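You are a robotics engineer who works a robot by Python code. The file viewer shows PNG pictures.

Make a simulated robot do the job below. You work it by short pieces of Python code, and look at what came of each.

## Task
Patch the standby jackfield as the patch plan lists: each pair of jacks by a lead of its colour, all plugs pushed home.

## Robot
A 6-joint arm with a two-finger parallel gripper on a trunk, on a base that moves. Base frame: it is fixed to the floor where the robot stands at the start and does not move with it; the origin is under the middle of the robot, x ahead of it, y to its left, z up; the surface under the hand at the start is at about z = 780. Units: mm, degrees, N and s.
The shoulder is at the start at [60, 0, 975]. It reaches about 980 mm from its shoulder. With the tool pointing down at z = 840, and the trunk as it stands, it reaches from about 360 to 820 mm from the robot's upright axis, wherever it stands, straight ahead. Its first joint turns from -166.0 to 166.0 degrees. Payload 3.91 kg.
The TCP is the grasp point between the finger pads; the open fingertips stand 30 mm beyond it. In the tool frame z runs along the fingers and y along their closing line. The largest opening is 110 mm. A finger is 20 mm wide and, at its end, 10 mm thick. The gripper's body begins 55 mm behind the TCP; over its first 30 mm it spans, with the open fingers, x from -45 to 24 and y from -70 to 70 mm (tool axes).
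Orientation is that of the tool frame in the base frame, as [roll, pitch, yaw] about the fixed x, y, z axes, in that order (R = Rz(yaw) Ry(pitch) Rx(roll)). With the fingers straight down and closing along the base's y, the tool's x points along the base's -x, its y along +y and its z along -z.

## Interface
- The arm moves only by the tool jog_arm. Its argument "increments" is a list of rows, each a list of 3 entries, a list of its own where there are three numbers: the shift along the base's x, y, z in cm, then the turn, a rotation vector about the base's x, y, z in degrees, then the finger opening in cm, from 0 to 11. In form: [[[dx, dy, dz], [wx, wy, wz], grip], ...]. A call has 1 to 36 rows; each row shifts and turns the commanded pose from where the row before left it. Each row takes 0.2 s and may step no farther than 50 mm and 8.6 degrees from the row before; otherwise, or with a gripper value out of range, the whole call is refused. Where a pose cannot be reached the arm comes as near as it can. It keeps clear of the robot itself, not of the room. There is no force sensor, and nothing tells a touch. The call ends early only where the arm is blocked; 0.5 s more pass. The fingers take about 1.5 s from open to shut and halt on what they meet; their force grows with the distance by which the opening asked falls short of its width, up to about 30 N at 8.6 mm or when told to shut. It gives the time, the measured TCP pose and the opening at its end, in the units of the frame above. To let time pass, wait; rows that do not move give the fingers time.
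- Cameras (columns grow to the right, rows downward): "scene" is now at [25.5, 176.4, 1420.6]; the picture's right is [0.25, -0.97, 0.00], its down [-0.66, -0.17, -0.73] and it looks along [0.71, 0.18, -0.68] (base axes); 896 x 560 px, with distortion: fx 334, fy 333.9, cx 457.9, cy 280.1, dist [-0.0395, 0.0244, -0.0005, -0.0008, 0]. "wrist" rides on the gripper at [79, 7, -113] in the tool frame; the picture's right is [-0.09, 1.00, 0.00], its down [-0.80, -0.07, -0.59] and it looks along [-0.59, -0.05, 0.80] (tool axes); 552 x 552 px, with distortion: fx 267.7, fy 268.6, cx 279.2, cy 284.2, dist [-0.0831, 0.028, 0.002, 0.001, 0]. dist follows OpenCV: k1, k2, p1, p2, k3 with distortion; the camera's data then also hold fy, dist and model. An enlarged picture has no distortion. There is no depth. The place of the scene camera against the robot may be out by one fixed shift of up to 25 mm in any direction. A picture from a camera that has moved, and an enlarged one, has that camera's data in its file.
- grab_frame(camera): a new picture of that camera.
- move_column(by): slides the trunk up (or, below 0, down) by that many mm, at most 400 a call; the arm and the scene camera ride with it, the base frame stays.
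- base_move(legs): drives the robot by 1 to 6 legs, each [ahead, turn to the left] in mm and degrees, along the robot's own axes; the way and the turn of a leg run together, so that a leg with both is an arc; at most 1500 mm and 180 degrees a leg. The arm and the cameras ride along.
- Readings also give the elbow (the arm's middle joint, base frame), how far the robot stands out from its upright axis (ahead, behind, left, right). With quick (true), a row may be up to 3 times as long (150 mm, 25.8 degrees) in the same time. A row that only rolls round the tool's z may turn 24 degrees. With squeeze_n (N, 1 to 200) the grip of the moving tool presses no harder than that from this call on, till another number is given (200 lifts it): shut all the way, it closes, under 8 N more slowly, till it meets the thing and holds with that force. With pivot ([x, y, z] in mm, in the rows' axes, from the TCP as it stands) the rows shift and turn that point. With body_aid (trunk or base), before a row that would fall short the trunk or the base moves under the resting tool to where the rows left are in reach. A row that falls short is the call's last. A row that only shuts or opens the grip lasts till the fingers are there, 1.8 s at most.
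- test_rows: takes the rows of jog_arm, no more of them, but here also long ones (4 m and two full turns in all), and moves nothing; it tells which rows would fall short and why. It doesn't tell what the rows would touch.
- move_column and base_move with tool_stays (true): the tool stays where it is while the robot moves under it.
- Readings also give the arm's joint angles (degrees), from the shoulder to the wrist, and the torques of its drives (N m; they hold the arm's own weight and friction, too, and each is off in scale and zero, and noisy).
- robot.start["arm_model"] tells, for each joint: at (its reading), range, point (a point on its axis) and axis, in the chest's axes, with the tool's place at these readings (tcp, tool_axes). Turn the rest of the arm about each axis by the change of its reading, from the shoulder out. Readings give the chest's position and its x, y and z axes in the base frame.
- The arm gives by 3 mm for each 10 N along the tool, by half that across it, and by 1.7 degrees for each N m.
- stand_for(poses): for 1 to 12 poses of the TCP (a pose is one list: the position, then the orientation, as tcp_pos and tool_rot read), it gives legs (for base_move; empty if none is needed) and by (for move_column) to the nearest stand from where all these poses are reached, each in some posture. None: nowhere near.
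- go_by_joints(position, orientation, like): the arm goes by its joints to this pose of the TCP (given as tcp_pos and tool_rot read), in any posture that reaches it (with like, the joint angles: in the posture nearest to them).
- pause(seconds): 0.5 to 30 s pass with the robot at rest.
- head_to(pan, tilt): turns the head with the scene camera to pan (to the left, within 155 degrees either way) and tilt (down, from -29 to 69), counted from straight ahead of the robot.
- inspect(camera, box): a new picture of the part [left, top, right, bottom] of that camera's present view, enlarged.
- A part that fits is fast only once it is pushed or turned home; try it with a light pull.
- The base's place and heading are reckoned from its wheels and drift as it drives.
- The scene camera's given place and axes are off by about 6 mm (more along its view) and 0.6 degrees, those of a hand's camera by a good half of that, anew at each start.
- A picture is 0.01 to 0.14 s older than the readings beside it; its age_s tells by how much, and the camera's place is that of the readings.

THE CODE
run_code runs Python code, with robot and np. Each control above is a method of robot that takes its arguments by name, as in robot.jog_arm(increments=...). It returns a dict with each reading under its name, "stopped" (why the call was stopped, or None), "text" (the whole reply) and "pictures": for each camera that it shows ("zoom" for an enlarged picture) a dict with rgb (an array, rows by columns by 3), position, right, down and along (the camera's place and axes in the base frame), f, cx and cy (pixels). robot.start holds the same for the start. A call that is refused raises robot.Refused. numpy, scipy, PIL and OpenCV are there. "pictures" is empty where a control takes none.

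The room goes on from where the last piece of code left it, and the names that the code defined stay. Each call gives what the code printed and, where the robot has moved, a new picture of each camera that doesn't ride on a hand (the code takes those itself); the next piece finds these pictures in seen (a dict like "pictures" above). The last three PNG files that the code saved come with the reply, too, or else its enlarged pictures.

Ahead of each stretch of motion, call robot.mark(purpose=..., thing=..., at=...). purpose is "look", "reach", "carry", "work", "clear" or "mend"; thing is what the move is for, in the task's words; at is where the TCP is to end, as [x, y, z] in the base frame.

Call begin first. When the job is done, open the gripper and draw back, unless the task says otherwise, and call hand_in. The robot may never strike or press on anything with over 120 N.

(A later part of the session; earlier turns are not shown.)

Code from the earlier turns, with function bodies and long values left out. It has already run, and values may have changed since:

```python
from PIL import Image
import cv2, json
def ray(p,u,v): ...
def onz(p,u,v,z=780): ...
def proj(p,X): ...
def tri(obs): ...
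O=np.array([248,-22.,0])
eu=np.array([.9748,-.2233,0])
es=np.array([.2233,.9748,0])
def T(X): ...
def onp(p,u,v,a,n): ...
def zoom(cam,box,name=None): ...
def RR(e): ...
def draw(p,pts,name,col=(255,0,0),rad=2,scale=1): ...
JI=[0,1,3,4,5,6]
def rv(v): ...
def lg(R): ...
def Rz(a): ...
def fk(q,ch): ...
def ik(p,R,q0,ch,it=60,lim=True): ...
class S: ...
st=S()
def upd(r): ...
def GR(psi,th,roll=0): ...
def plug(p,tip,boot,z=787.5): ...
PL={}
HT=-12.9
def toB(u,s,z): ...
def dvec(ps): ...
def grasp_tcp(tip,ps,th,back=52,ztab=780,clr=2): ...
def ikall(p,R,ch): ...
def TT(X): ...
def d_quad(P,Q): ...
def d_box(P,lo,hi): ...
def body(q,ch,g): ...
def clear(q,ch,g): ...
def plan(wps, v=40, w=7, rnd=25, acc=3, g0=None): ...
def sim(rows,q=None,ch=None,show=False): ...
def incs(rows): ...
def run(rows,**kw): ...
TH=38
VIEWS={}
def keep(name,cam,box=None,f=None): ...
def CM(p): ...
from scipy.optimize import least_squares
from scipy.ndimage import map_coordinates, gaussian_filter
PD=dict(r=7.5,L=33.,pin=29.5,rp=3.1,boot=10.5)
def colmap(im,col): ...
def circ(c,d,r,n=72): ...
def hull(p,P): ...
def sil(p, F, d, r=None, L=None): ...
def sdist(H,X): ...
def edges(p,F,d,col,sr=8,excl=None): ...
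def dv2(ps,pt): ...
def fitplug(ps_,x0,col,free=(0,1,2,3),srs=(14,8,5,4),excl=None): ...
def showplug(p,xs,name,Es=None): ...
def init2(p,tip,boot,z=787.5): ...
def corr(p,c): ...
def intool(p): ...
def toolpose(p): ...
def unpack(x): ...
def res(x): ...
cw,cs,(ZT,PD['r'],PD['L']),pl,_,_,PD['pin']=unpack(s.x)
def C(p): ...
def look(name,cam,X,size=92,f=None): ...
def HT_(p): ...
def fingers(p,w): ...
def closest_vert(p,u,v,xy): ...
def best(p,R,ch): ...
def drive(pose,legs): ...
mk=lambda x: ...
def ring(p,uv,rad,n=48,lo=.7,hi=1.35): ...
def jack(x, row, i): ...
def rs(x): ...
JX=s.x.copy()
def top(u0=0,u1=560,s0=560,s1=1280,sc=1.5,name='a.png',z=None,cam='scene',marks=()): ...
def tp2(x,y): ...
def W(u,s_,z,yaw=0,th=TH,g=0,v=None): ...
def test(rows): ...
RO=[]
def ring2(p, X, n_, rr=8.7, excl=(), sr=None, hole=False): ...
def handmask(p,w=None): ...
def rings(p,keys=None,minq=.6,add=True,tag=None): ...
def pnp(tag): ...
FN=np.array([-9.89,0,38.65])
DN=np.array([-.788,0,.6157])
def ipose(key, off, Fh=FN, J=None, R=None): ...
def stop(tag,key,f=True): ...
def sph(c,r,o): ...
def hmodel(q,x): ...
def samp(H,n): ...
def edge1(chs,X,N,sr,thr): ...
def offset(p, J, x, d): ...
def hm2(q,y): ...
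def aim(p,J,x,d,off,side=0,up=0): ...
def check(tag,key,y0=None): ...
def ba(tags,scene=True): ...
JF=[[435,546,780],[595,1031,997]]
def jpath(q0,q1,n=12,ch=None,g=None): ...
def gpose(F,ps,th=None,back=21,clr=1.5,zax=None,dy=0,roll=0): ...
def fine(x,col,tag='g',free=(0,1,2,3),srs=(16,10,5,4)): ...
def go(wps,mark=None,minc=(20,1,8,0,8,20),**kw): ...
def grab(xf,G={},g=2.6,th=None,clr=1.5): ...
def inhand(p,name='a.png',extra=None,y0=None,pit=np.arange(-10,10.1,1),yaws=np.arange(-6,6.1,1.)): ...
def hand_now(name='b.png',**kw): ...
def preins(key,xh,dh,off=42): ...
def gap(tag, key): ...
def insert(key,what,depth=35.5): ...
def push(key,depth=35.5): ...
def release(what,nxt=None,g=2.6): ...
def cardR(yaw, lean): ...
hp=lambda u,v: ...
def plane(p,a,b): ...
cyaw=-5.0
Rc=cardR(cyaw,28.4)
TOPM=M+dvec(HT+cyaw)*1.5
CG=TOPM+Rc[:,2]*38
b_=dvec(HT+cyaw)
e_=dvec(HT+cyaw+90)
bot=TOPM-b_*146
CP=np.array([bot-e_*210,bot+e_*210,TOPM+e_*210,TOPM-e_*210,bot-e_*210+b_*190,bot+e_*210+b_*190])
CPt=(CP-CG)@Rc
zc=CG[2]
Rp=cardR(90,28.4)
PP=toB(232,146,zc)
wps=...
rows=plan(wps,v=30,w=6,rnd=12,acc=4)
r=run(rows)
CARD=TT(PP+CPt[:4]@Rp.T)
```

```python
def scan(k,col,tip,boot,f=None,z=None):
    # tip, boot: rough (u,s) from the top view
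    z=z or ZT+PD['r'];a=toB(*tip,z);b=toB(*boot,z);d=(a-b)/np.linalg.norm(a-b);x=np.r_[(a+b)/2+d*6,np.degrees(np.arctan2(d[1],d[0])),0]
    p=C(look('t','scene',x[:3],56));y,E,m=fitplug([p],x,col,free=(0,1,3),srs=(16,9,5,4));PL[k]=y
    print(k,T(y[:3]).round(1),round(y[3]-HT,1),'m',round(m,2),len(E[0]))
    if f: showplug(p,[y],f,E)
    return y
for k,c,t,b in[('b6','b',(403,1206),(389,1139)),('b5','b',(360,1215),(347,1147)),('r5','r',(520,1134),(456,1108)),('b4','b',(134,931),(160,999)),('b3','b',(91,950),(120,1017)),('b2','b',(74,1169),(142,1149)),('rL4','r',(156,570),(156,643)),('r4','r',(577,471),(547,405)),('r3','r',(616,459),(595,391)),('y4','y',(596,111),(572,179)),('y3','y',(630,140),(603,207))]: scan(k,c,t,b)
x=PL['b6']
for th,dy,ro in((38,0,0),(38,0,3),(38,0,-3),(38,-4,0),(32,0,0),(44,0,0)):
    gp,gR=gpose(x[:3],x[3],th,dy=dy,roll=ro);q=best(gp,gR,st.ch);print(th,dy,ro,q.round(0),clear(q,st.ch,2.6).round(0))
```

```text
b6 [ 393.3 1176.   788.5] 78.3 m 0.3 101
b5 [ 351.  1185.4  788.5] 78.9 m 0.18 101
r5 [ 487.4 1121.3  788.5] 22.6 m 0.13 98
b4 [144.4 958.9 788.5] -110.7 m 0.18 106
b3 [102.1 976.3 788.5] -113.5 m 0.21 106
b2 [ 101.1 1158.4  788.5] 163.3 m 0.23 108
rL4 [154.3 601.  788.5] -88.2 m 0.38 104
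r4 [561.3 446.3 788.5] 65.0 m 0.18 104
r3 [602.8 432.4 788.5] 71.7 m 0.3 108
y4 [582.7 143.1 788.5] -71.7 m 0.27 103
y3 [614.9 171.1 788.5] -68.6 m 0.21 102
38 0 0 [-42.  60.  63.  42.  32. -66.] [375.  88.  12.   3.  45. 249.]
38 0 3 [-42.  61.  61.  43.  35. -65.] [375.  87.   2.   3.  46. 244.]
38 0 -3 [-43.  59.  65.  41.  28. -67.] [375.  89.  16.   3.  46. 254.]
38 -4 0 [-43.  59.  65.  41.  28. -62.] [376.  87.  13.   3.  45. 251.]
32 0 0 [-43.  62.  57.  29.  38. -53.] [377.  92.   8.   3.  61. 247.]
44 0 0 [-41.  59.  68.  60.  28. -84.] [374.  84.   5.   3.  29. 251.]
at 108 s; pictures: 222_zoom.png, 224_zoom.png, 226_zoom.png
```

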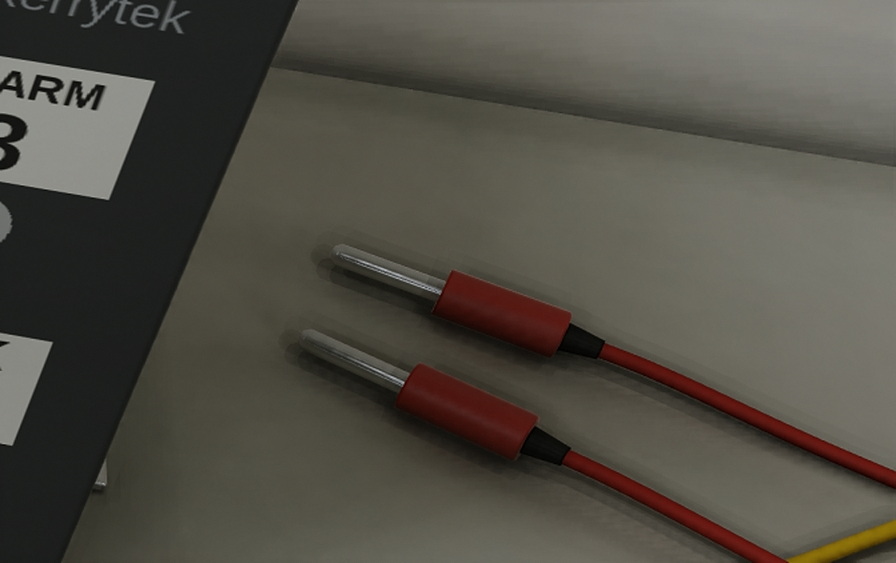

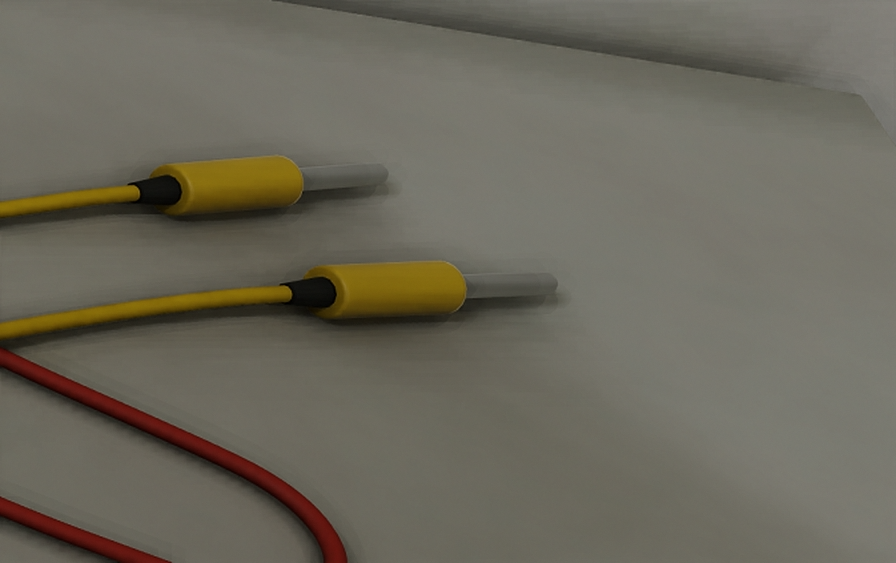

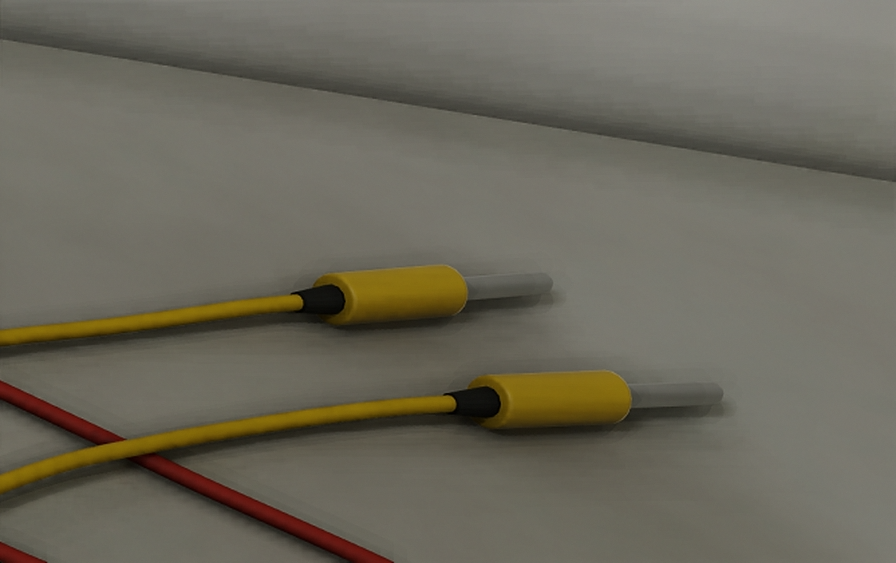

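```python
def overlay(p,name):
    q=C(p);pp,Rr,ps,ax=fk(p['q'],p['ch']);im=p['rgb'].copy()
    def pl(P,c): cv2.polylines(im,[np.round(proj(q,P)*16).astype(np.int32)],True,c,1,cv2.LINE_AA,4)
    for s_ in(-50,50): pl(circ(ps[4]+ax[4]*s_,ax[4],42),(0,255,0))
    pl(sph(ps[4],62,q['position']),(255,0,0));pl(sph(pp+Rr@[88,7,-125],32,q['position']),(255,0,0))
    for z in(-55,-105): pl(pp+np.array([[-45,-70,z],[24,-70,z],[24,70,z],[-45,70,z]])@Rr.T,(0,255,255))
    Image.fromarray(im).save(name)
overlay(VIEWS['s1_hand'],'a.png');overlay(VIEWS['s9'],'b.png')
```

```text
at 108 s; pictures: a.png, b.png
```

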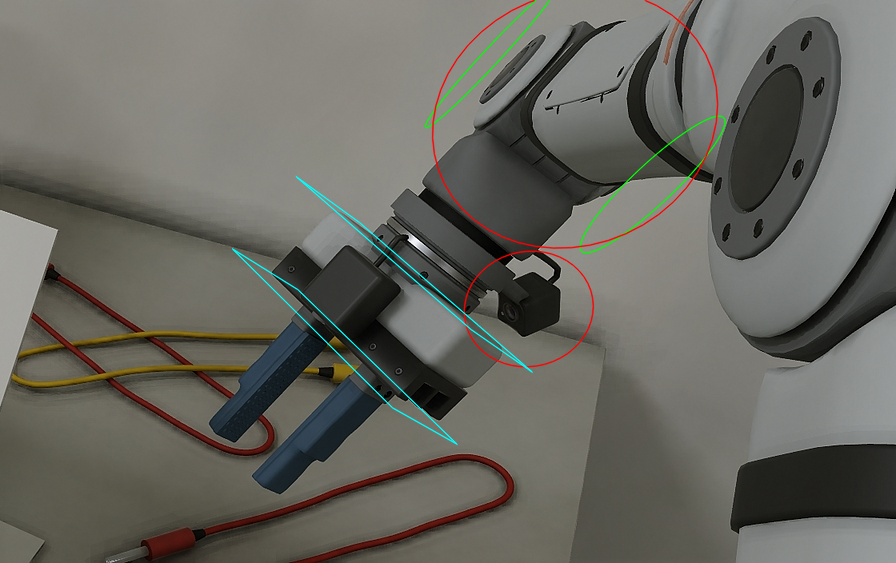

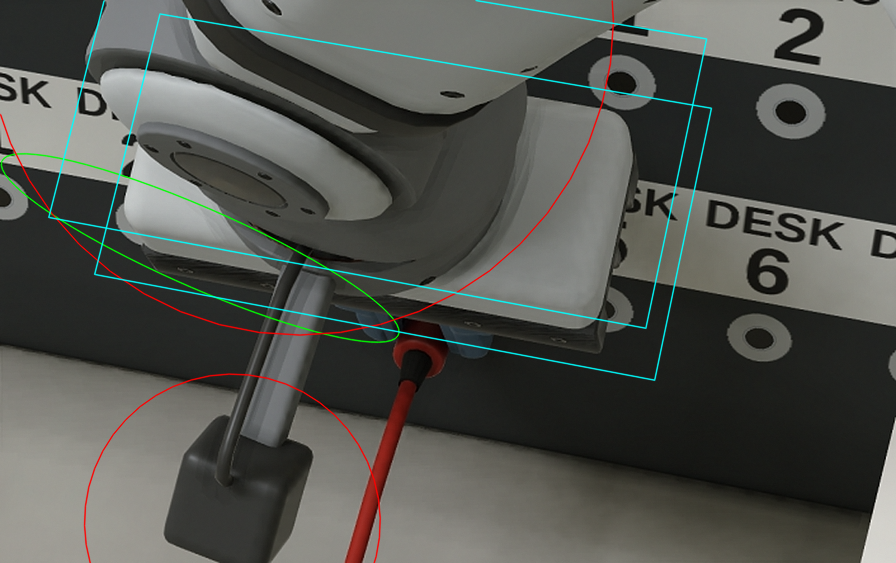

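```python
def body(q,ch,g):
    p,R,ps,ax=fk(q,ch);L=[];h=g*5
    for x in(-10,10):
        for y in(h,h+10,-h,-h-10): L+=[[x,y,30,0],[x,y,0,0],[x,y*1.0+np.sign(y)*8,-25,0]]
    nf=len(L)
    for z in(-55,-80,-105):
        for x in(-24,24):
            for y in(-61,-30,0,30,61): L+=[[x,y,z,0]]
        L+=[[-46,-22,z,0],[-46,22,z,0]]
    L+=[[86,7,-124,25],[0,0,-130,40],[0,0,-165,44],[0,0,-205,54]]
    L=np.array(L,float);P=p+L[:,:3]@R.T;r=L[:,3]
    A=[ps[2]+(ps[4]-ps[2])*t for t in np.linspace(0,1,8)]+[ps[1]+(ps[2]-ps[1])*t for t in np.linspace(.2,1,6)]
    return np.vstack([P,A]),np.r_[r,np.linspace(68,52,8),[70]*6],nf
robot.mark(purpose='clear',thing='patch plan card',at=(st.cp-Rp[:,2]*95).tolist())
r=run([(st.cp-[0,0,1],st.cR,0),(st.cp-[0,0,1],st.cR,3.6)])
x=PL['b6'];gp,gR=gpose(x[:3],x[3])
wps=[(st.cp-Rp[:,2]*95,Rp,3.6,28),(toB(245,300,1150),rv(lg(GR(HT+20,15)@Rp.T)*.5)@Rp,3.4),W(280,620,1110,25,18,3),W(320,950,1000,60,32,2.8),(gp+[0,0,85]-eu*22-es*30,GR(x[3]-3,37),2.8),(gp+[0,0,30],gR,2.8,22)]
r=go(wps,('reach','blue lead, first plug',gp),minc=(8,1,8,0,8,20),v=42,w=7.5,rnd=14)
if r: xf=fine(x,'b')
```

```text
t 109.2 tcp [ 506.6   68.1 1016.4] err [-0.16 -0.42 -0.85] [-0.08, 0.12, -0.1] w 36.0 q [ 40.   15.2 105.  -31.5  45.7 -19.3] chz 974.6
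rows 32 ikerr 0.0 maxdq 7.3 min|j6| 29.4 clear [ 18.  59.  18.  33.  83. 261.] at [ 0 26 30 31 31 31] endq [-42.  57.  63.  40.  33. -63.]
every row is in reach ... 
t 116.0 tcp [ 881.  1009.2  843.1] err [0.18 1.53 0.03] [-0.31, 0.05, -0.47] w 28.3 q [-42.4  57.1  63.3  38.9  33.2 -62.4] chz 974.7
plug [ 391.04 1171.69  791.27] 76.56622414405666 0.0 shift [-3.2  -3.66  2.78 -1.75  0.  ] m 0.36 87 track [-0.22  1.92  1.99]
at 116 s; pictures: scene, a.png
```

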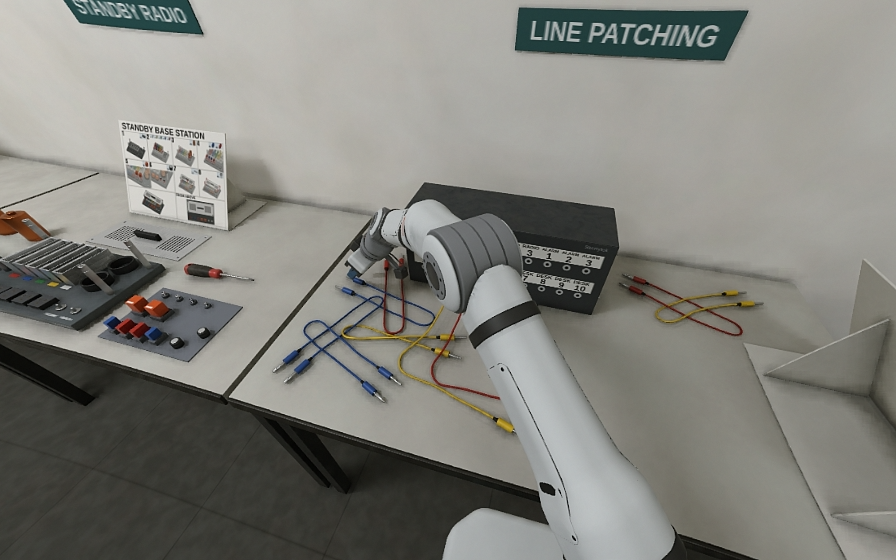

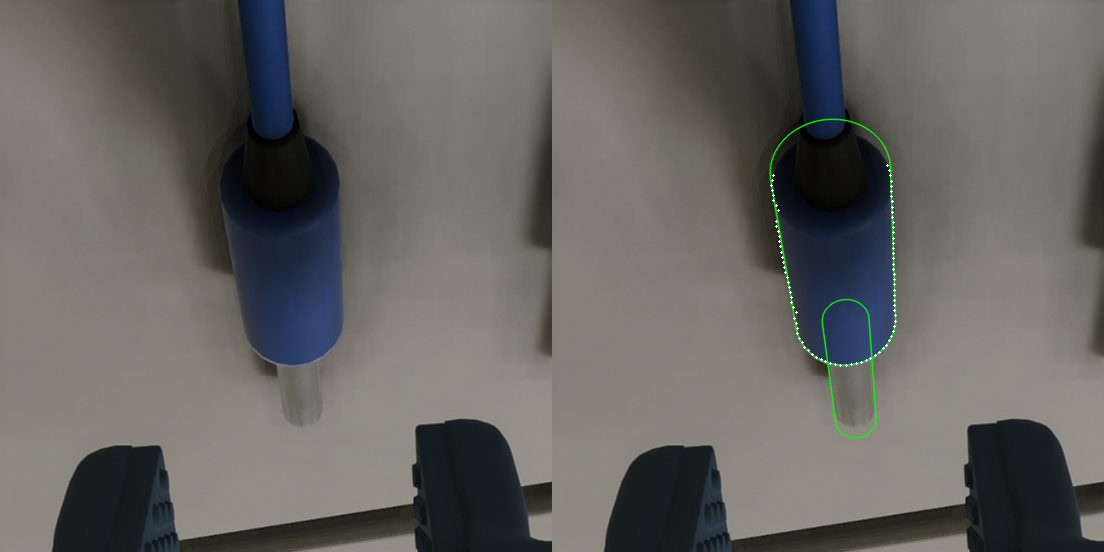

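```python
def pmodel(q,x):
    d=dv2(x[3],x[4]);return sil(q,x[:3],d),hull(q,np.vstack([circ(x[:3],d,PD['rp']),sph(x[:3]+d*(PD['pin']-PD['rp']),PD['rp'],q['position'])])),d
def refine(p,x,srs=(12,7,4,3),zs=1.2):
    q=C(p);im=p['rgb'].astype(float);chs=[gaussian_filter(60*np.log(im[...,k]+12),1.) for k in range(3)];ex=handmask(p)[:2];x=np.array(x,float)
    for sr in srs:
        Hb,Hp,d=pmodel(q,x);B=x[:3]-d*PD['L'];boot=hull(q,np.vstack([circ(B,d,4.5),circ(B-d*25,d,3.5)]))
        X,N=samp(Hb,140);ok=(sdist(boot,X)>4+sr*.4)
        X2,N2=samp(Hp,110);ok2=sdist(Hb,X2)>sr*.5+3
        for e in ex: ok&=sdist(e,X)>sr;ok2&=sdist(e,X2)>sr
        Eb=edge1(chs,X[ok],N[ok],sr,.35);Ep=edge1(chs,X2[ok2],N2[ok2],sr,.25)
        def rs(y):
            Hb,Hp,d=pmodel(q,y);r_=np.r_[sdist(Hb,Eb),sdist(Hp,Ep)]/(2.5 if sr<6 else 4)
            return np.r_[np.sign(r_)*np.sqrt(np.log1p(r_**2*2)/2),(y[2]-ZT-PD['r']-.7)/zs,y[4]/3]
        x=least_squares(rs,x).x
    im=p['rgb'].copy();Hb,Hp,d=pmodel(q,x)
    for H in(Hb,Hp): cv2.polylines(im,[np.round(H*16).astype(np.int32)],True,(0,255,0),1,cv2.LINE_AA,4)
    for e in np.vstack([Eb,Ep]): cv2.circle(im,tuple(np.round(e).astype(int)),1,(255,0,255),-1)
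    Image.fromarray(np.hstack([p['rgb'],im])).save('a.png');return x
def fine(x,col,tag='g',srs=(22,12,6)):
    p=look(tag,'wrist',x[:3]-dvec(x[3])*10,110);q=C(p);ex=handmask(p)[:2]
    y,E,m=fitplug([q],x,col,free=(0,1,3),srs=srs,excl=[ex]);y=refine(p,y)
    tp,tR=toolpose(p);print('plug',T(y[:3]),round(y[3]-HT,1),'pitch',round(y[4],1),'shift',y-x,'track',tp-st.cp);st.err=tp-st.cp;return y
xf=fine(x,'b')
```

```text
plug [ 391.57 1173.54  790.03] 76.5 pitch -2.9 shift [-2.28 -1.98  1.53 -1.83 -2.87] track [-0.22  1.92  1.99]
at 116 s; pictures: a.png
```

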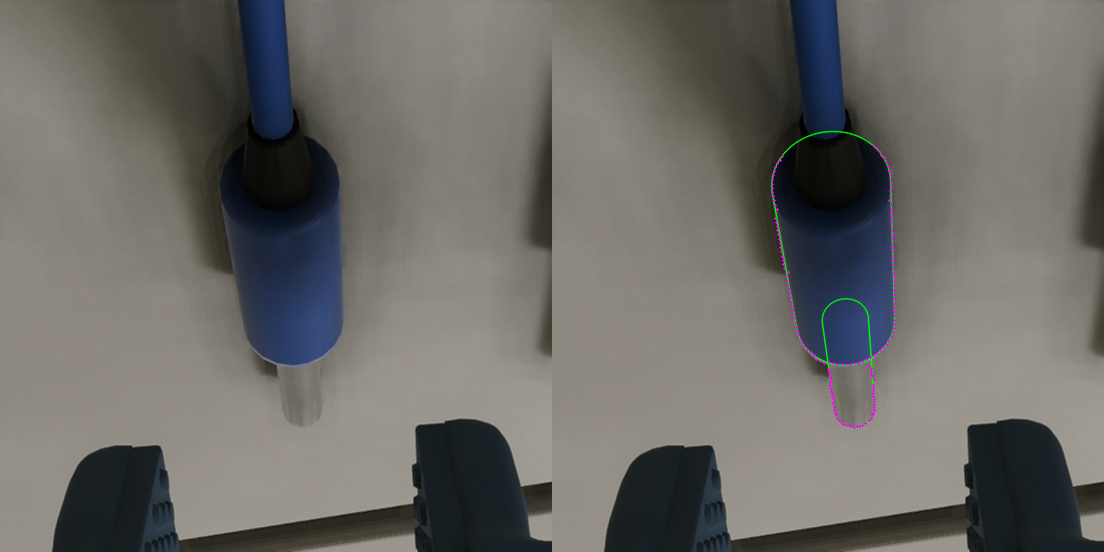

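```python
def grab(xf,G={},g=2.6,th=None,clr=1.5):
    gp,gR=gpose(xf[:3],xf[3],th=th,zax=xf[2]-.3,clr=clr,**G)
    rows=plan([(gp-st.err,gR,g)],v=14);rows+=[(rows[-1][0],rows[-1][1],0.0)]
    r=run(rows)
    p=look('h','wrist',st.p+st.R@(FN+DN*10),92);xh,dh,y=inhand(p,'b.png',pit=np.arange(-6,6.1,1)+((th or TH)-38)*-1);print('hand',y)
    Image.fromarray(np.hstack([p['rgb'],np.array(Image.open('b.png'))])).save('b.png');return xh,dh
xh,dh=grab(xf)
```

```text
t 118.2 tcp [ 877.7 1005.2  812.2] err [-0.15  0.99 -0.11] [-0.21, 0.02, -0.34] w 12.3 q [-42.5  58.4  65.8  42.   29.3 -64.9] chz 974.6
hand [-0.43  0.14  1.27  2.23  0.01]
at 118 s; pictures: scene, b.png
```

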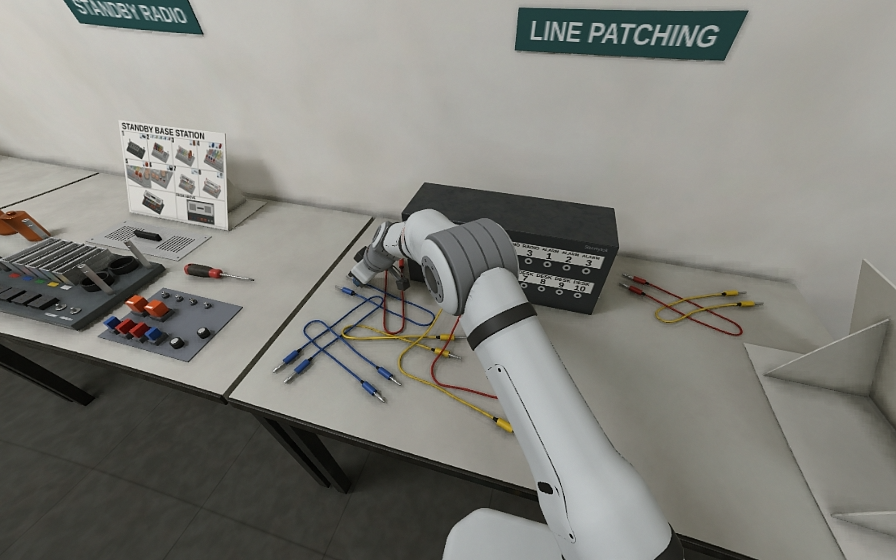

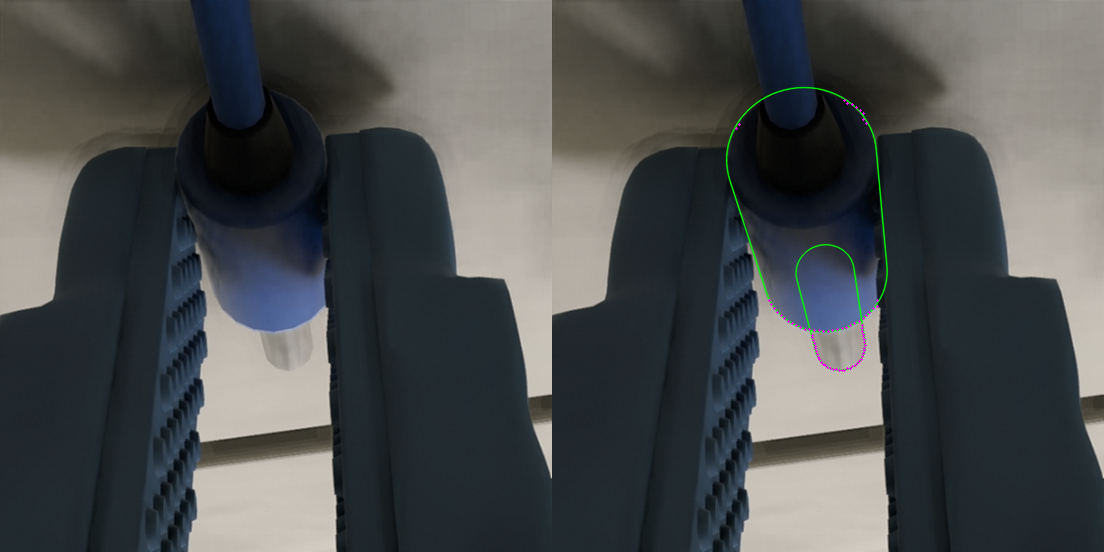

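```python
p_,R_=preins(('L',2),xh,dh)
wps=[(st.cp+[0,0,70]-eu*12,st.cR,0,24),W(345,1105,975,48,37),W(318,995,950,14,38),(p_+[0,0,25]-dvec(HT)*16,R_,0,24),(p_,R_,0,20)]
r=go(wps,('carry','blue lead to DESK 2',ipose(('L',2),-29.5)[0]),v=34,w=7,rnd=14)
if r: check('b2',('L',2));keep('wf','wrist',None,'b.png')
```

```text
rows 19 ikerr 0.0 maxdq 16.7 min|j6| 23.9 clear [366.  77.  19.  12.  61. 266.] at [12 18  0  0  0  0] endq [-48.  35. 105. -72.  31. 111.]
every row is in reach ... 
t 122.4 tcp [779.7 821.7 861.7] err [-1.01 -1.23 -0.25] [0.06, -0.09, -0.22] w 12.0 q [-48.2  35.  105.7 -72.   31.3 111.4] chz 974.7
pnp [-0.04 -2.21  1.26  0.12 -0.03 -0.02] 0.05 2 hand [-1.25  0.38  0.86  8.63  1.32] tip off [-43.63   2.03  -6.83] dir [ 1.13 -6.36]
at 122 s; pictures: scene, a.png, b.png
```

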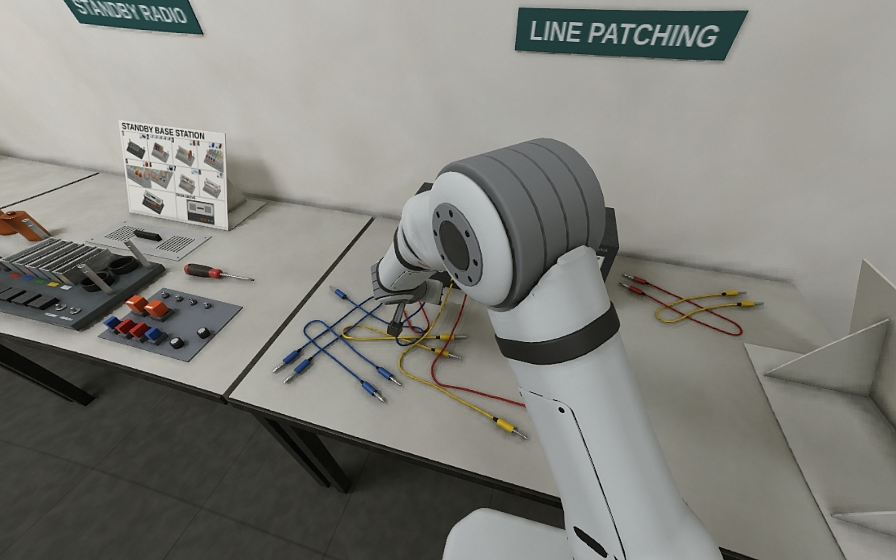

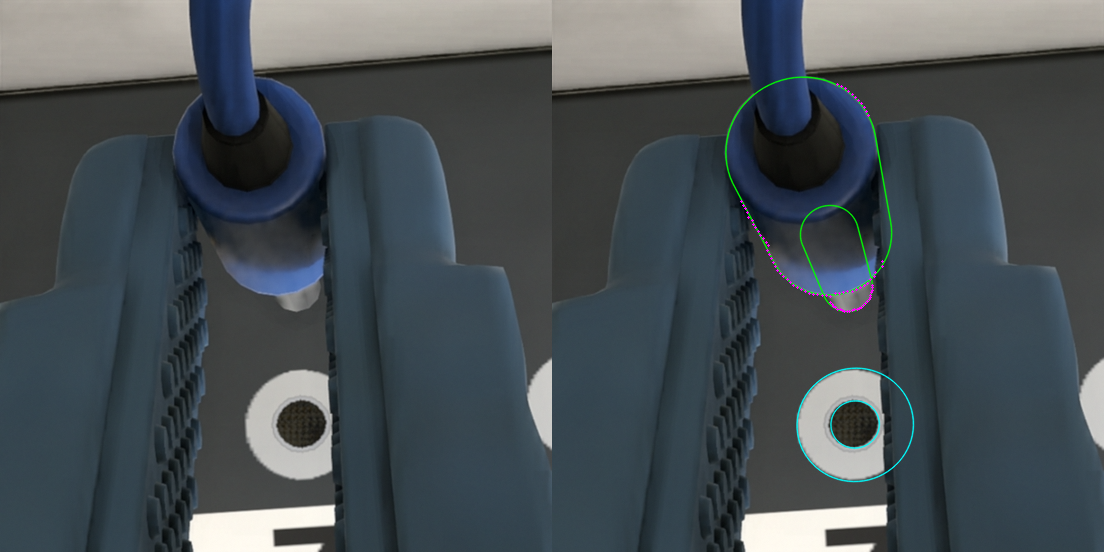

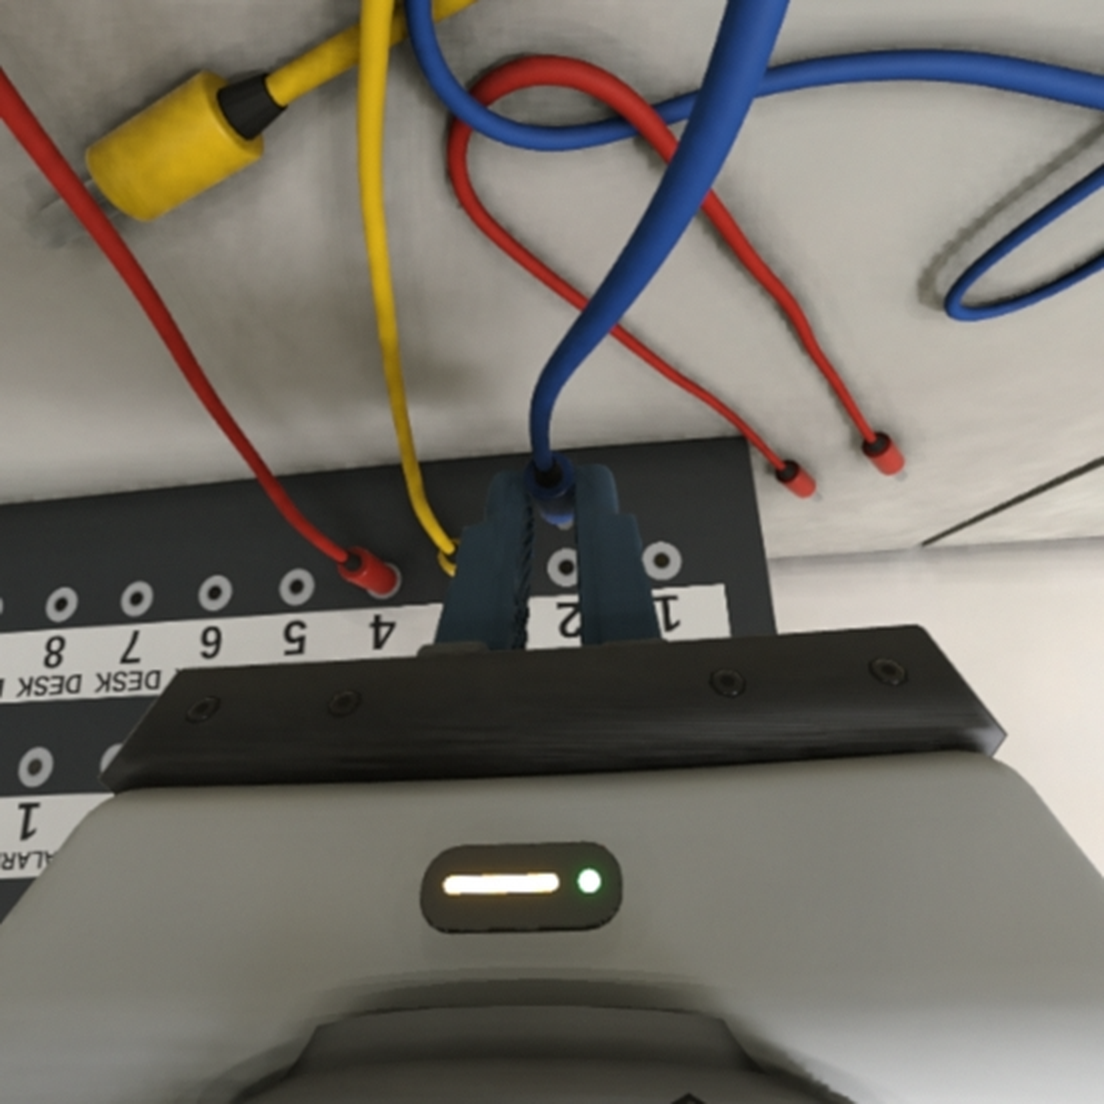

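```python
FILLED={('L',3),('L',4)}
def rings(p,keys=None,minq=.38,add=True,tag=None):
    q=C(p);n=dvec(JX[3]);ex=list(handmask(p)) if p['cam']=='wrist' else [];out={}
    for k in FILLED:
        X=jack(JX,*k)
        if (X-q['position'])@q['along']>90: ex.append(hull(q,np.vstack([circ(X,n,6.9),circ(X-n*31,n,6.9),circ(X-n*55,n,3)])))
    for row in'LU':
        for i in range(1,11):
            X=jack(JX,row,i);uv=proj(q,X)[0]
            if (X-q['position'])@q['along']<60 or uv.min()<0 or uv[0]>p['rgb'].shape[1] or uv[1]>p['rgb'].shape[0]: continue
            o=ring2(q,X,n,excl=ex,rr=8.7)
            if o and o[2]>minq and abs(o[3][2])<.35:
                out[row,i]=o
                if add: RO.append((p,(row,i),o[0],tag))
    return out
def stop(tag,key,f=True):
    X=jack(JX,*key);a=dvec(JX[3]+90)
    ps=[look(tag+'c','wrist',st.p+st.R@(FN+DN*10),92)]
    if key[1]>1: ps.append(look(tag+'l','wrist',X+a*100,160))
    if key[1]<10: ps.append(look(tag+'r','wrist',X-a*100,160))
    if key[1]>4: ps.append(look(tag+'l2','wrist',X+a*215,130))
    if key[1]<7: ps.append(look(tag+'r2','wrist',X-a*215,130))
    if key[0]=='U': ps+= [look(tag+'dl','wrist',X+a*70-[0,0,78],170),look(tag+'dr','wrist',X-a*70-[0,0,78],170)]
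    for p in ps: rings(p,tag=tag)
    return ps
def pnp(tag):
    ob=[o for o in RO if o[3]==tag];c=jack(JX,'L',5)
    def rs(x): return np.r_[np.concatenate([(proj(C(p),c+x[:3]+rv(np.radians(x[3:]))@(jack(JX,*k)-c))[0]-uv)*1000/p['f']/.35 for p,k,uv,_ in ob]),x[:3]/1.3,(x[3:]-[.12,-.03,0])/.17]
    s=least_squares(rs,np.zeros(6),loss='soft_l1');x=s.x
    return (lambda k:c+x[:3]+rv(np.radians(x[3:]))@(jack(JX,*k)-c)),x,np.sqrt(np.mean(s.fun[:-6]**2)),len(ob)
JX[:3]+=[0,-1.6,1.4]
o=check('b2x',('L',2),y0=st.y);print([o[1] for o in RO if o[3]=='b2x'])
def push(key,depth=34.5):
    n=dvec(JX[3]);tq0=np.array(st.r['joint torques']);tag='p%s%d'%key+str(len(RO))
    p1,R2=aim(*st.m,-2);p2=aim(*st.m,-26)[0];p3=aim(*st.m,-depth,up=-.3)[0]
    rows=plan([(p1,R2,0,5),(p2,R2,0),(p3,R2,0,5)],v=8,acc=1.5,rnd=1)
    r=robot.jog_arm(increments=incs(rows));upd(r);st.cp,st.cR,st.g=rows[-1]
    dt=(np.array(r['joint torques'])-tq0)[JI];pp,Rr,ps,ax=fk(st.q,st.ch);Jv=np.cross(ax,pp+Rr@FN-ps)/1000
    Fe=np.linalg.lstsq(Jv[[0,2,3,4]]*np.array([1,.5,2,2])[:,None],dt[[0,2,3,4]]*[1,.5,2,2],rcond=None)[0]
    g,nr=gap(tag,key);tp,tR=toolpose(st.ps[0]);st.lag=((st.cp-tp)@n+(st.cp-st.p)@n)/2
    print('stopped',r['stopped'],'lag',round(st.lag,1),'F',(Fe@n).round(1),(Fe@dvec(JX[3]+90)).round(1),Fe[2].round(1),'gap',round(g,2),nr,'w',st.w)
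    Image.fromarray(np.hstack([np.array(Image.open('a.png'))[:,552:],st.ps[0]['rgb']])).save('a.png');FILLED.add(key);st.gap=g;return True
def insert(key,what,depth=34.5):
    tag='i%s%d'%key
    robot.mark(purpose='work',thing='push %s home'%what,at=aim(*st.m,-29.5)[0].tolist())
    p2,R2=aim(*st.m,3.5);p1=aim(*st.m,18)[0];run(plan([(p1,R2,0),(p2,R2,0)],v=14,w=3,rnd=4))
    o=check(tag+'a%d'%len(RO),key,y0=st.y)
    if np.hypot(*o[0][1:])>2.0 or abs(o[0][0]+3.5)>3: print('not pushed');return False
    return push(key,depth)
if abs(o[0][0]+43)<3: insert(('L',2),'blue plug in DESK 2')
```

```text
pnp [ 0.42 -0.93 -0.29  0.13 -0.03  0.02] 0.4 6 hand [-1.26  0.38  0.86  8.63  1.32] tip off [-44.07   2.25  -6.71] dir [ 1.13 -6.37]
[('L', 2), ('L', 5), ('L', 6), ('L', 6), ('L', 7), ('L', 8)]
t 124.1 tcp [816.1 813.5 861.9] err [-1.16  0.11  0.24] [0.19, 0.16, -0.24] w 12.0 q [-46.7  38.1 102.6 -82.6  33.6 120.2] chz 974.6
pnp [ 0.46 -0.2   0.66  0.18 -0.04  0.1 ] 0.4 6 hand [-1.21  0.31  0.72  8.55  1.44] tip off [-3.32  0.52  0.36] dir [ 0.11 -0.07]
stopped None lag 8.0 F 24.6 -0.8 -9.5 gap -1.15 3 w 12.0
at 126 s; pictures: scene, a.png
```

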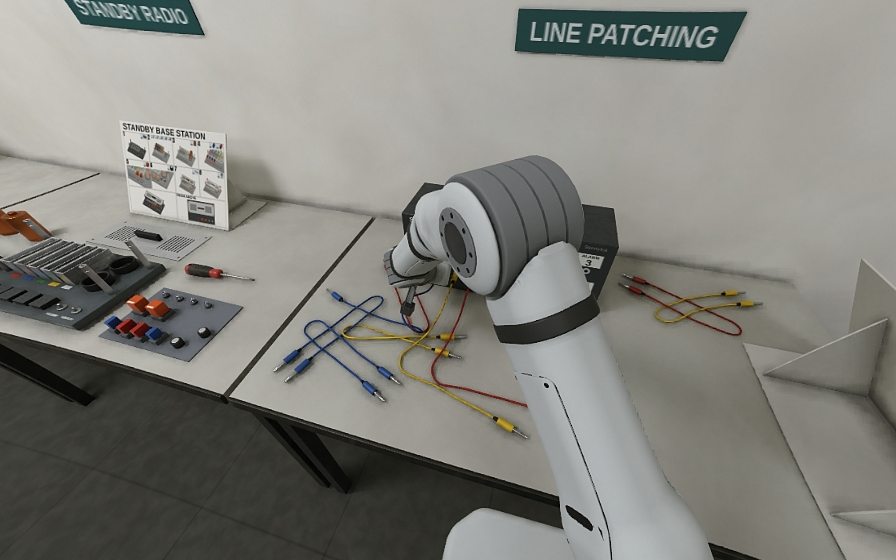

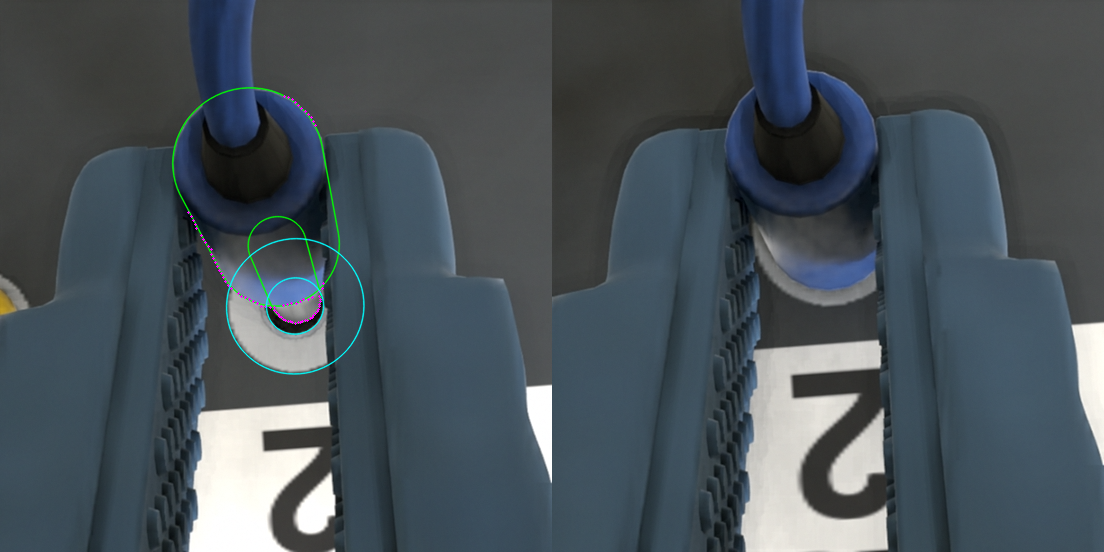

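```python
release('blue plug in DESK 2');print(gap('g2',('L',2)))
w=keep('wf','wrist',None,'b.png');p=look('t','wrist',PL['r5'][:3]-dvec(HT)*15,110,'a.png')
```

```text
(np.float64(-1.1910329735329381), 3)
at 127 s; pictures: scene, b.png, a.png
```

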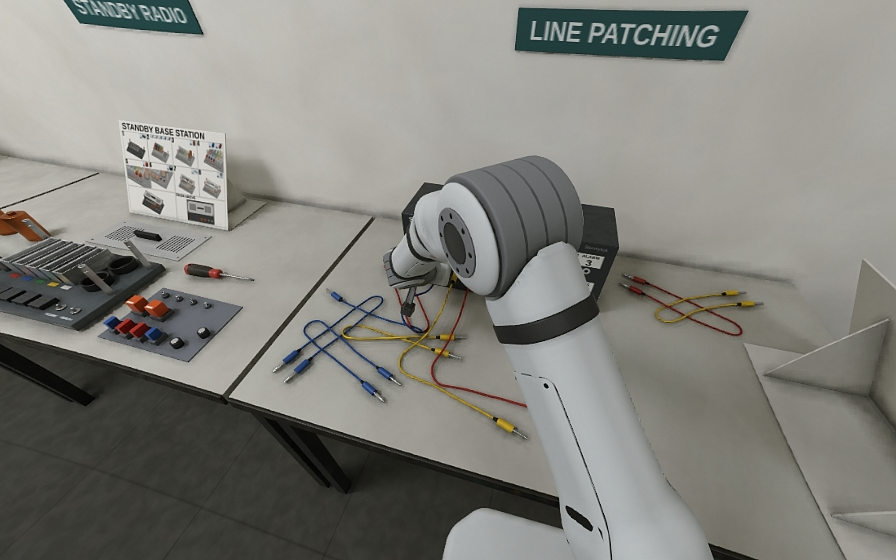

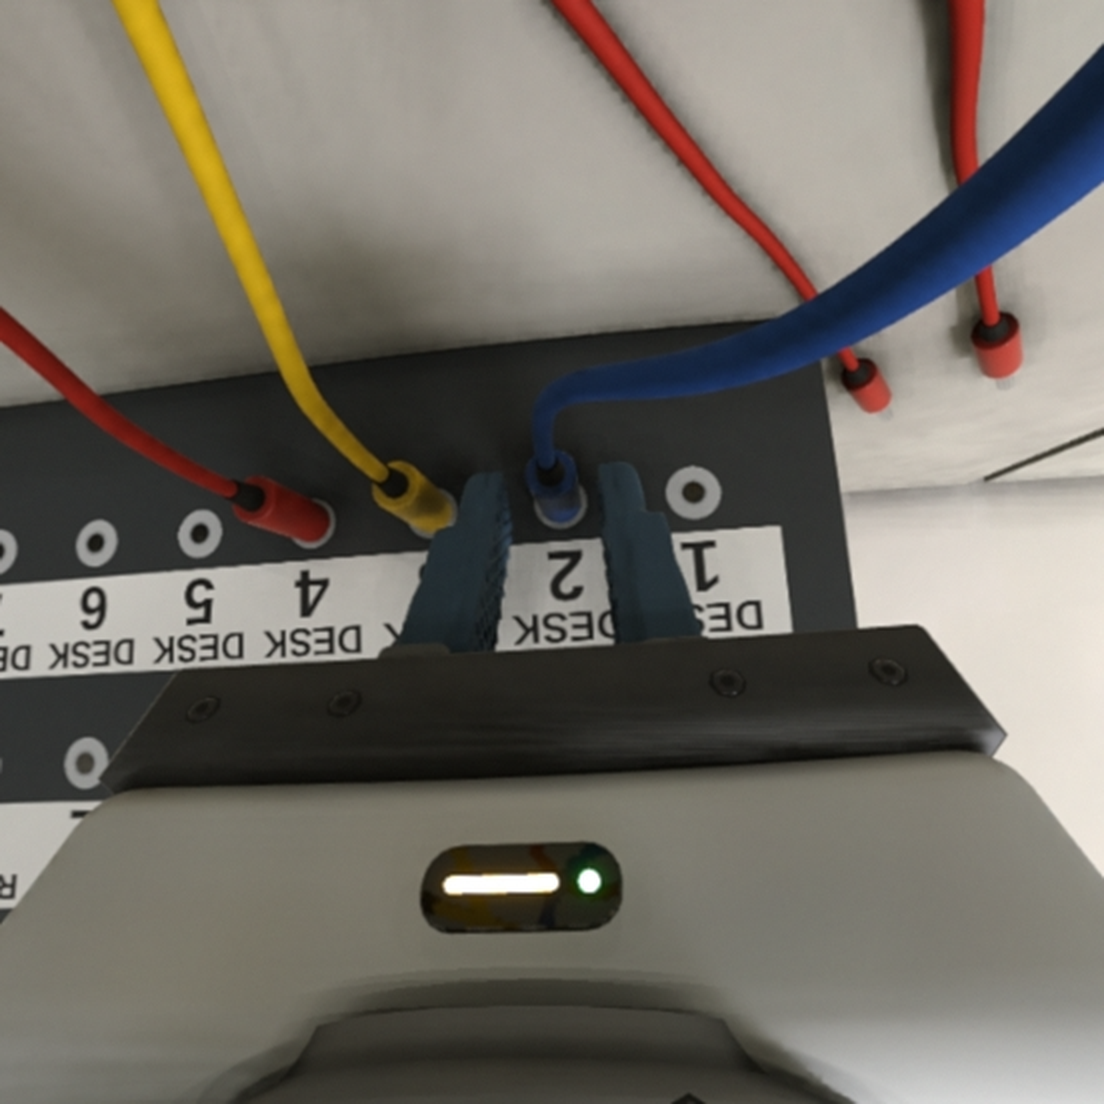

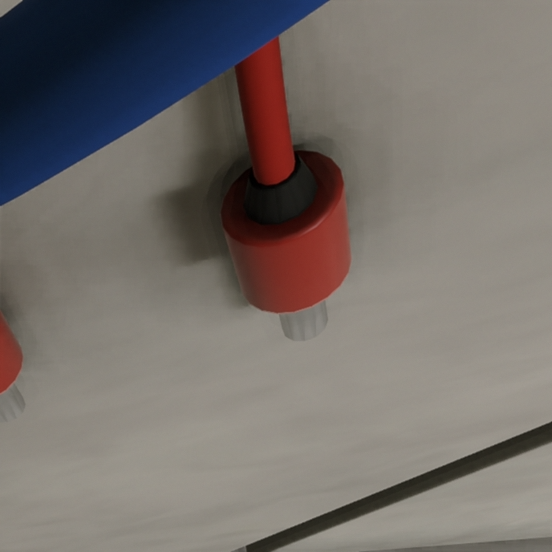

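```python
x=init2(C(p),(304,322),(273,173),ZT+7.5);print(T(x[:3]),x[3]-HT)
y,E,m=fitplug([C(p)],x,'r',free=(0,1,3),srs=(20,12,6));y=refine(p,y);print(T(y[:3]),y[3]-HT,y[4]);Image.open('a.png').save('c.png')
x=y.copy();gp,gR=gpose(x[:3],x[3],zax=ZT+6.7);n=dvec(JX[3])
wps=[(st.cp+[0,0,26]-n*10,st.cR,2.6,18),W(360,965,965,5,40,2.7,30),W(385,1100,950,18,38,2.8),(gp+[0,0,70]-eu*12+es*8,gR,2.8),(gp+[0,0,30],gR,2.8,22)]
r=go(wps,('reach','left red lead, first plug',gp),minc=(8,1,10,0,8,20),v=36,w=7,rnd=12)
if r: xf=fine(x,'r');top(100,560,800,1280,sc=2,name='b.png')
```

```text
[ 468.78 1114.89  789.27] 39.21161549444984
[ 468.19 1114.59  789.35] 39.059208022972754 -0.08459325303675877
rows 15 ikerr 0.0 maxdq 14.3 min|j6| 19.2 clear [366.  10. -12.  33.  83. 226.] at [ 4  0 14 14 14 14] endq [-43.  55.  69.  -9.  19.  13.]
NOT RUN
at 127 s; pictures: a.png, c.png
```

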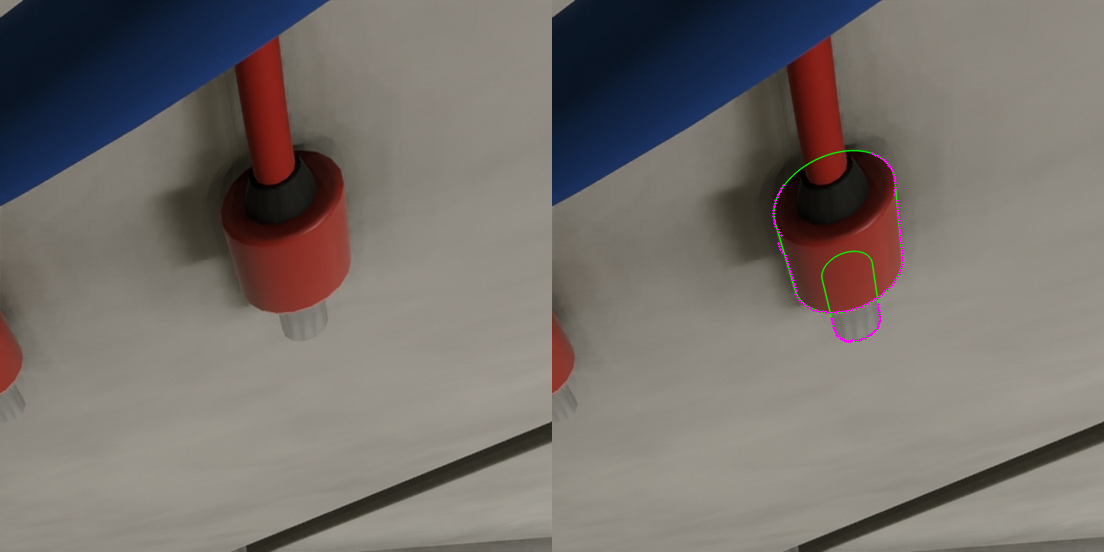

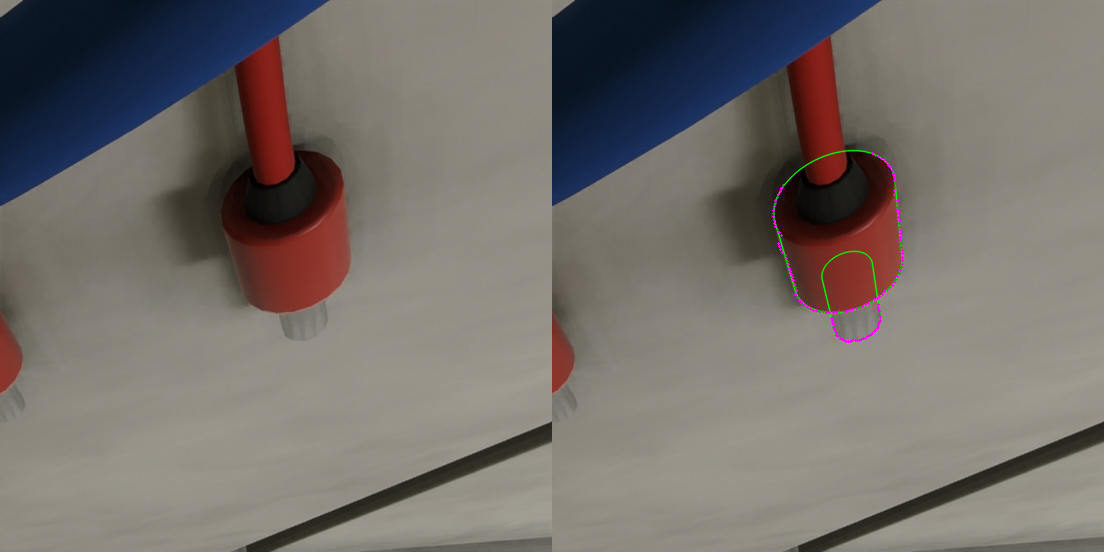

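```python
def jf_pts():
    lo,hi=JF;z=np.arange(785,998,4.);u=np.arange(lo[0],hi[0],5.);s_=np.arange(lo[1],hi[1],6.)
    P=[np.stack([np.full_like(z,lo[0]),np.full_like(z,s),z],1) for s in(lo[1],hi[1])]+[np.stack([u,np.full_like(u,s),np.full_like(u,hi[2])],1) for s in(lo[1],hi[1])]+[np.stack([np.full_like(s_,lo[0]),s_,np.full_like(s_,hi[2])],1)]
    P=np.vstack(P);return O+P[:,:1]*eu+P[:,1:2]*es+P[:,2:]*np.array([0,0,1.])
JP=jf_pts()
_clear0=clear
def clear(q,ch,g):
    c=_clear0(q,ch,g);p,R,_,_=fk(q,ch);L=(JP-p)@R
    c[2]=min(c[2],d_box(L,[-24,-61,-105],[24,61,-55]).min(),d_box(L,[-46,-22,-105],[0,22,-55]).min());return c
for th in(38,46,52):
    for dy,ro in((0,0),(0,-4),(-6,0),(6,0),(-6,-4),(-10,-6)):
        gp,gR=gpose(x[:3],x[3],th,dy=dy,roll=ro,zax=ZT+6.7);q=best(gp,gR,st.ch);print(th,dy,ro,None if q is None else (q.round(0),clear(q,st.ch,2.6).round(0)))
w=C(VIEWS['wf']);print(T(onz(w,*hp(884,412),788.5)),T(onz(w,*hp(852,366),788.5)),T(onz(w,*hp(812,317),ZT)))
```

```text
38 0 0 (array([-43.,  57.,  69., -11.,  17.,  14.]), array([376.,  25., -17.,   3.,  53., 226.]))
38 0 -4 (array([-44.,  57.,  68., -23.,  18.,  24.]), array([377.,  27., -11.,   3.,  53., 227.]))
38 -6 0 (array([-44.,  57.,  68., -24.,  19.,  32.]), array([377.,  26., -11.,   3.,  53., 227.]))
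38 6 0 (array([-41.,  57.,  69.,   5.,  16.,  -7.]), array([375.,  24., -23.,   3.,  53., 226.]))
38 -6 -4 (array([-45.,  58.,  67., -32.,  21.,  38.]), array([379.,  29.,  -6.,   3.,  53., 228.]))
38 -10 -6 (array([-46.,  59.,  65., -39.,  26.,  47.]), array([381.,  31.,   0.,   3.,  53., 229.]))
46 0 0 (array([-43.,  55.,  76., -54.,   5.,  57.]), array([376.,  21., -13.,   3.,  31., 228.]))
46 0 -4 (array([-44.,  56.,  76., -67.,   8.,  68.]), array([377.,  23., -11.,   3.,  31., 229.]))
46 -6 0 (array([-44.,  56.,  75., -68.,  10.,  77.]), array([377.,  23.,  -9.,   3.,  31., 229.]))
46 6 0 (array([-41.,  55.,  76.,  34.,   3., -36.]), array([374.,  20., -16.,   3.,  31., 227.]))
46 -6 -4 (array([-45.,  56.,  75., -70.,  13.,  76.]), array([378.,  25.,  -6.,   3.,  31., 230.]))
46 -10 -6 (array([-47.,  57.,  73., -70.,  19.,  78.]), array([380.,  28.,   1.,   3.,  31., 231.]))
52 0 0 (array([ -43.,   55.,   80., -150.,    8.,  154.]), array([376.,  19.,  -8.,   3.,  13., 229.]))
52 0 -4 (array([ -44.,   55.,   80., -133.,   10.,  134.]), array([377.,  21.,  -8.,   3.,  14., 230.]))
52 -6 0 (array([ -45.,   55.,   80., -121.,   12.,  130.]), array([377.,  21.,  -6.,   3.,  13., 230.]))
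52 6 0 (array([ -41.,   55.,   80.,  165.,    8., -167.]), array([374.,  18., -14.,   3.,  13., 228.]))
52 -6 -4 (array([ -46.,   56.,   79., -112.,   14.,  118.]), array([378.,  23.,  -4.,   3.,  14., 231.]))
52 -10 -6 (array([ -47.,   56.,   77., -100.,   19.,  108.]), array([380.,  27.,   1.,   3.,  14., 232.]))
[ 514.89 1092.53  788.5 ] [ 464.43 1054.78  788.5 ] [ 439.12 1030.97  781.77]
at 127 s; pictures: none, as the robot has not moved
```

```python
ya=HT+20;bt=x[:3]-dvec(x[3])*36;cen=bt+dvec(ya+90)*27
gR=GR(ya,38);c=cen.copy();c[2]=ZT+2.5;gp=c-gR@np.array([10,0,30.])
wps=[(st.cp+[0,0,26]-n*10,st.cR,2.6,18),W(352,965,970,5,40,3.5,30),W(375,1090,960,18,38,6.5),(gp+[0,0,75],gR,7.6),(gp+[0,0,28],gR,7.6,22)]
r=go(wps,('reach','left red lead, to turn its plug clear of the jackfield',gp),minc=(8,1,10,0,8,20),v=36,w=7,rnd=12)
if r:
    xf=fine(x,'r');top(100,560,800,1280,sc=2,name='b.png');keep('wf','wrist',None,'c.png')
    print(clear(ik(gp,gR,st.q,st.ch)[0],st.ch,7.6))
```

```text
rows 15 ikerr 0.0 maxdq 9.6 min|j6| 29.9 clear [366.  10.  21.  32.  82. 243.] at [ 4  0 11 14 14 14] endq [-48.  56.  65. -38.  30.  58.]
every row is in reach ... 
t 130.5 tcp [906.2 969.8 842.7] err [-0.85  0.33  0.63] [-0.09, 0.09, -0.26] w 75.8 q [-48.6  56.3  65.2 -38.1  30.   58.7] chz 974.3
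plug [ 468.85 1115.21  789.25] 39.0 pitch -0.3 shift [ 0.78  0.46 -0.11 -0.06 -0.23] track [-0.36  0.09  2.19]
[382.86  27.52  21.36   4.27  53.84 242.77]
at 131 s; pictures: scene, a.png, b.png, c.png
```

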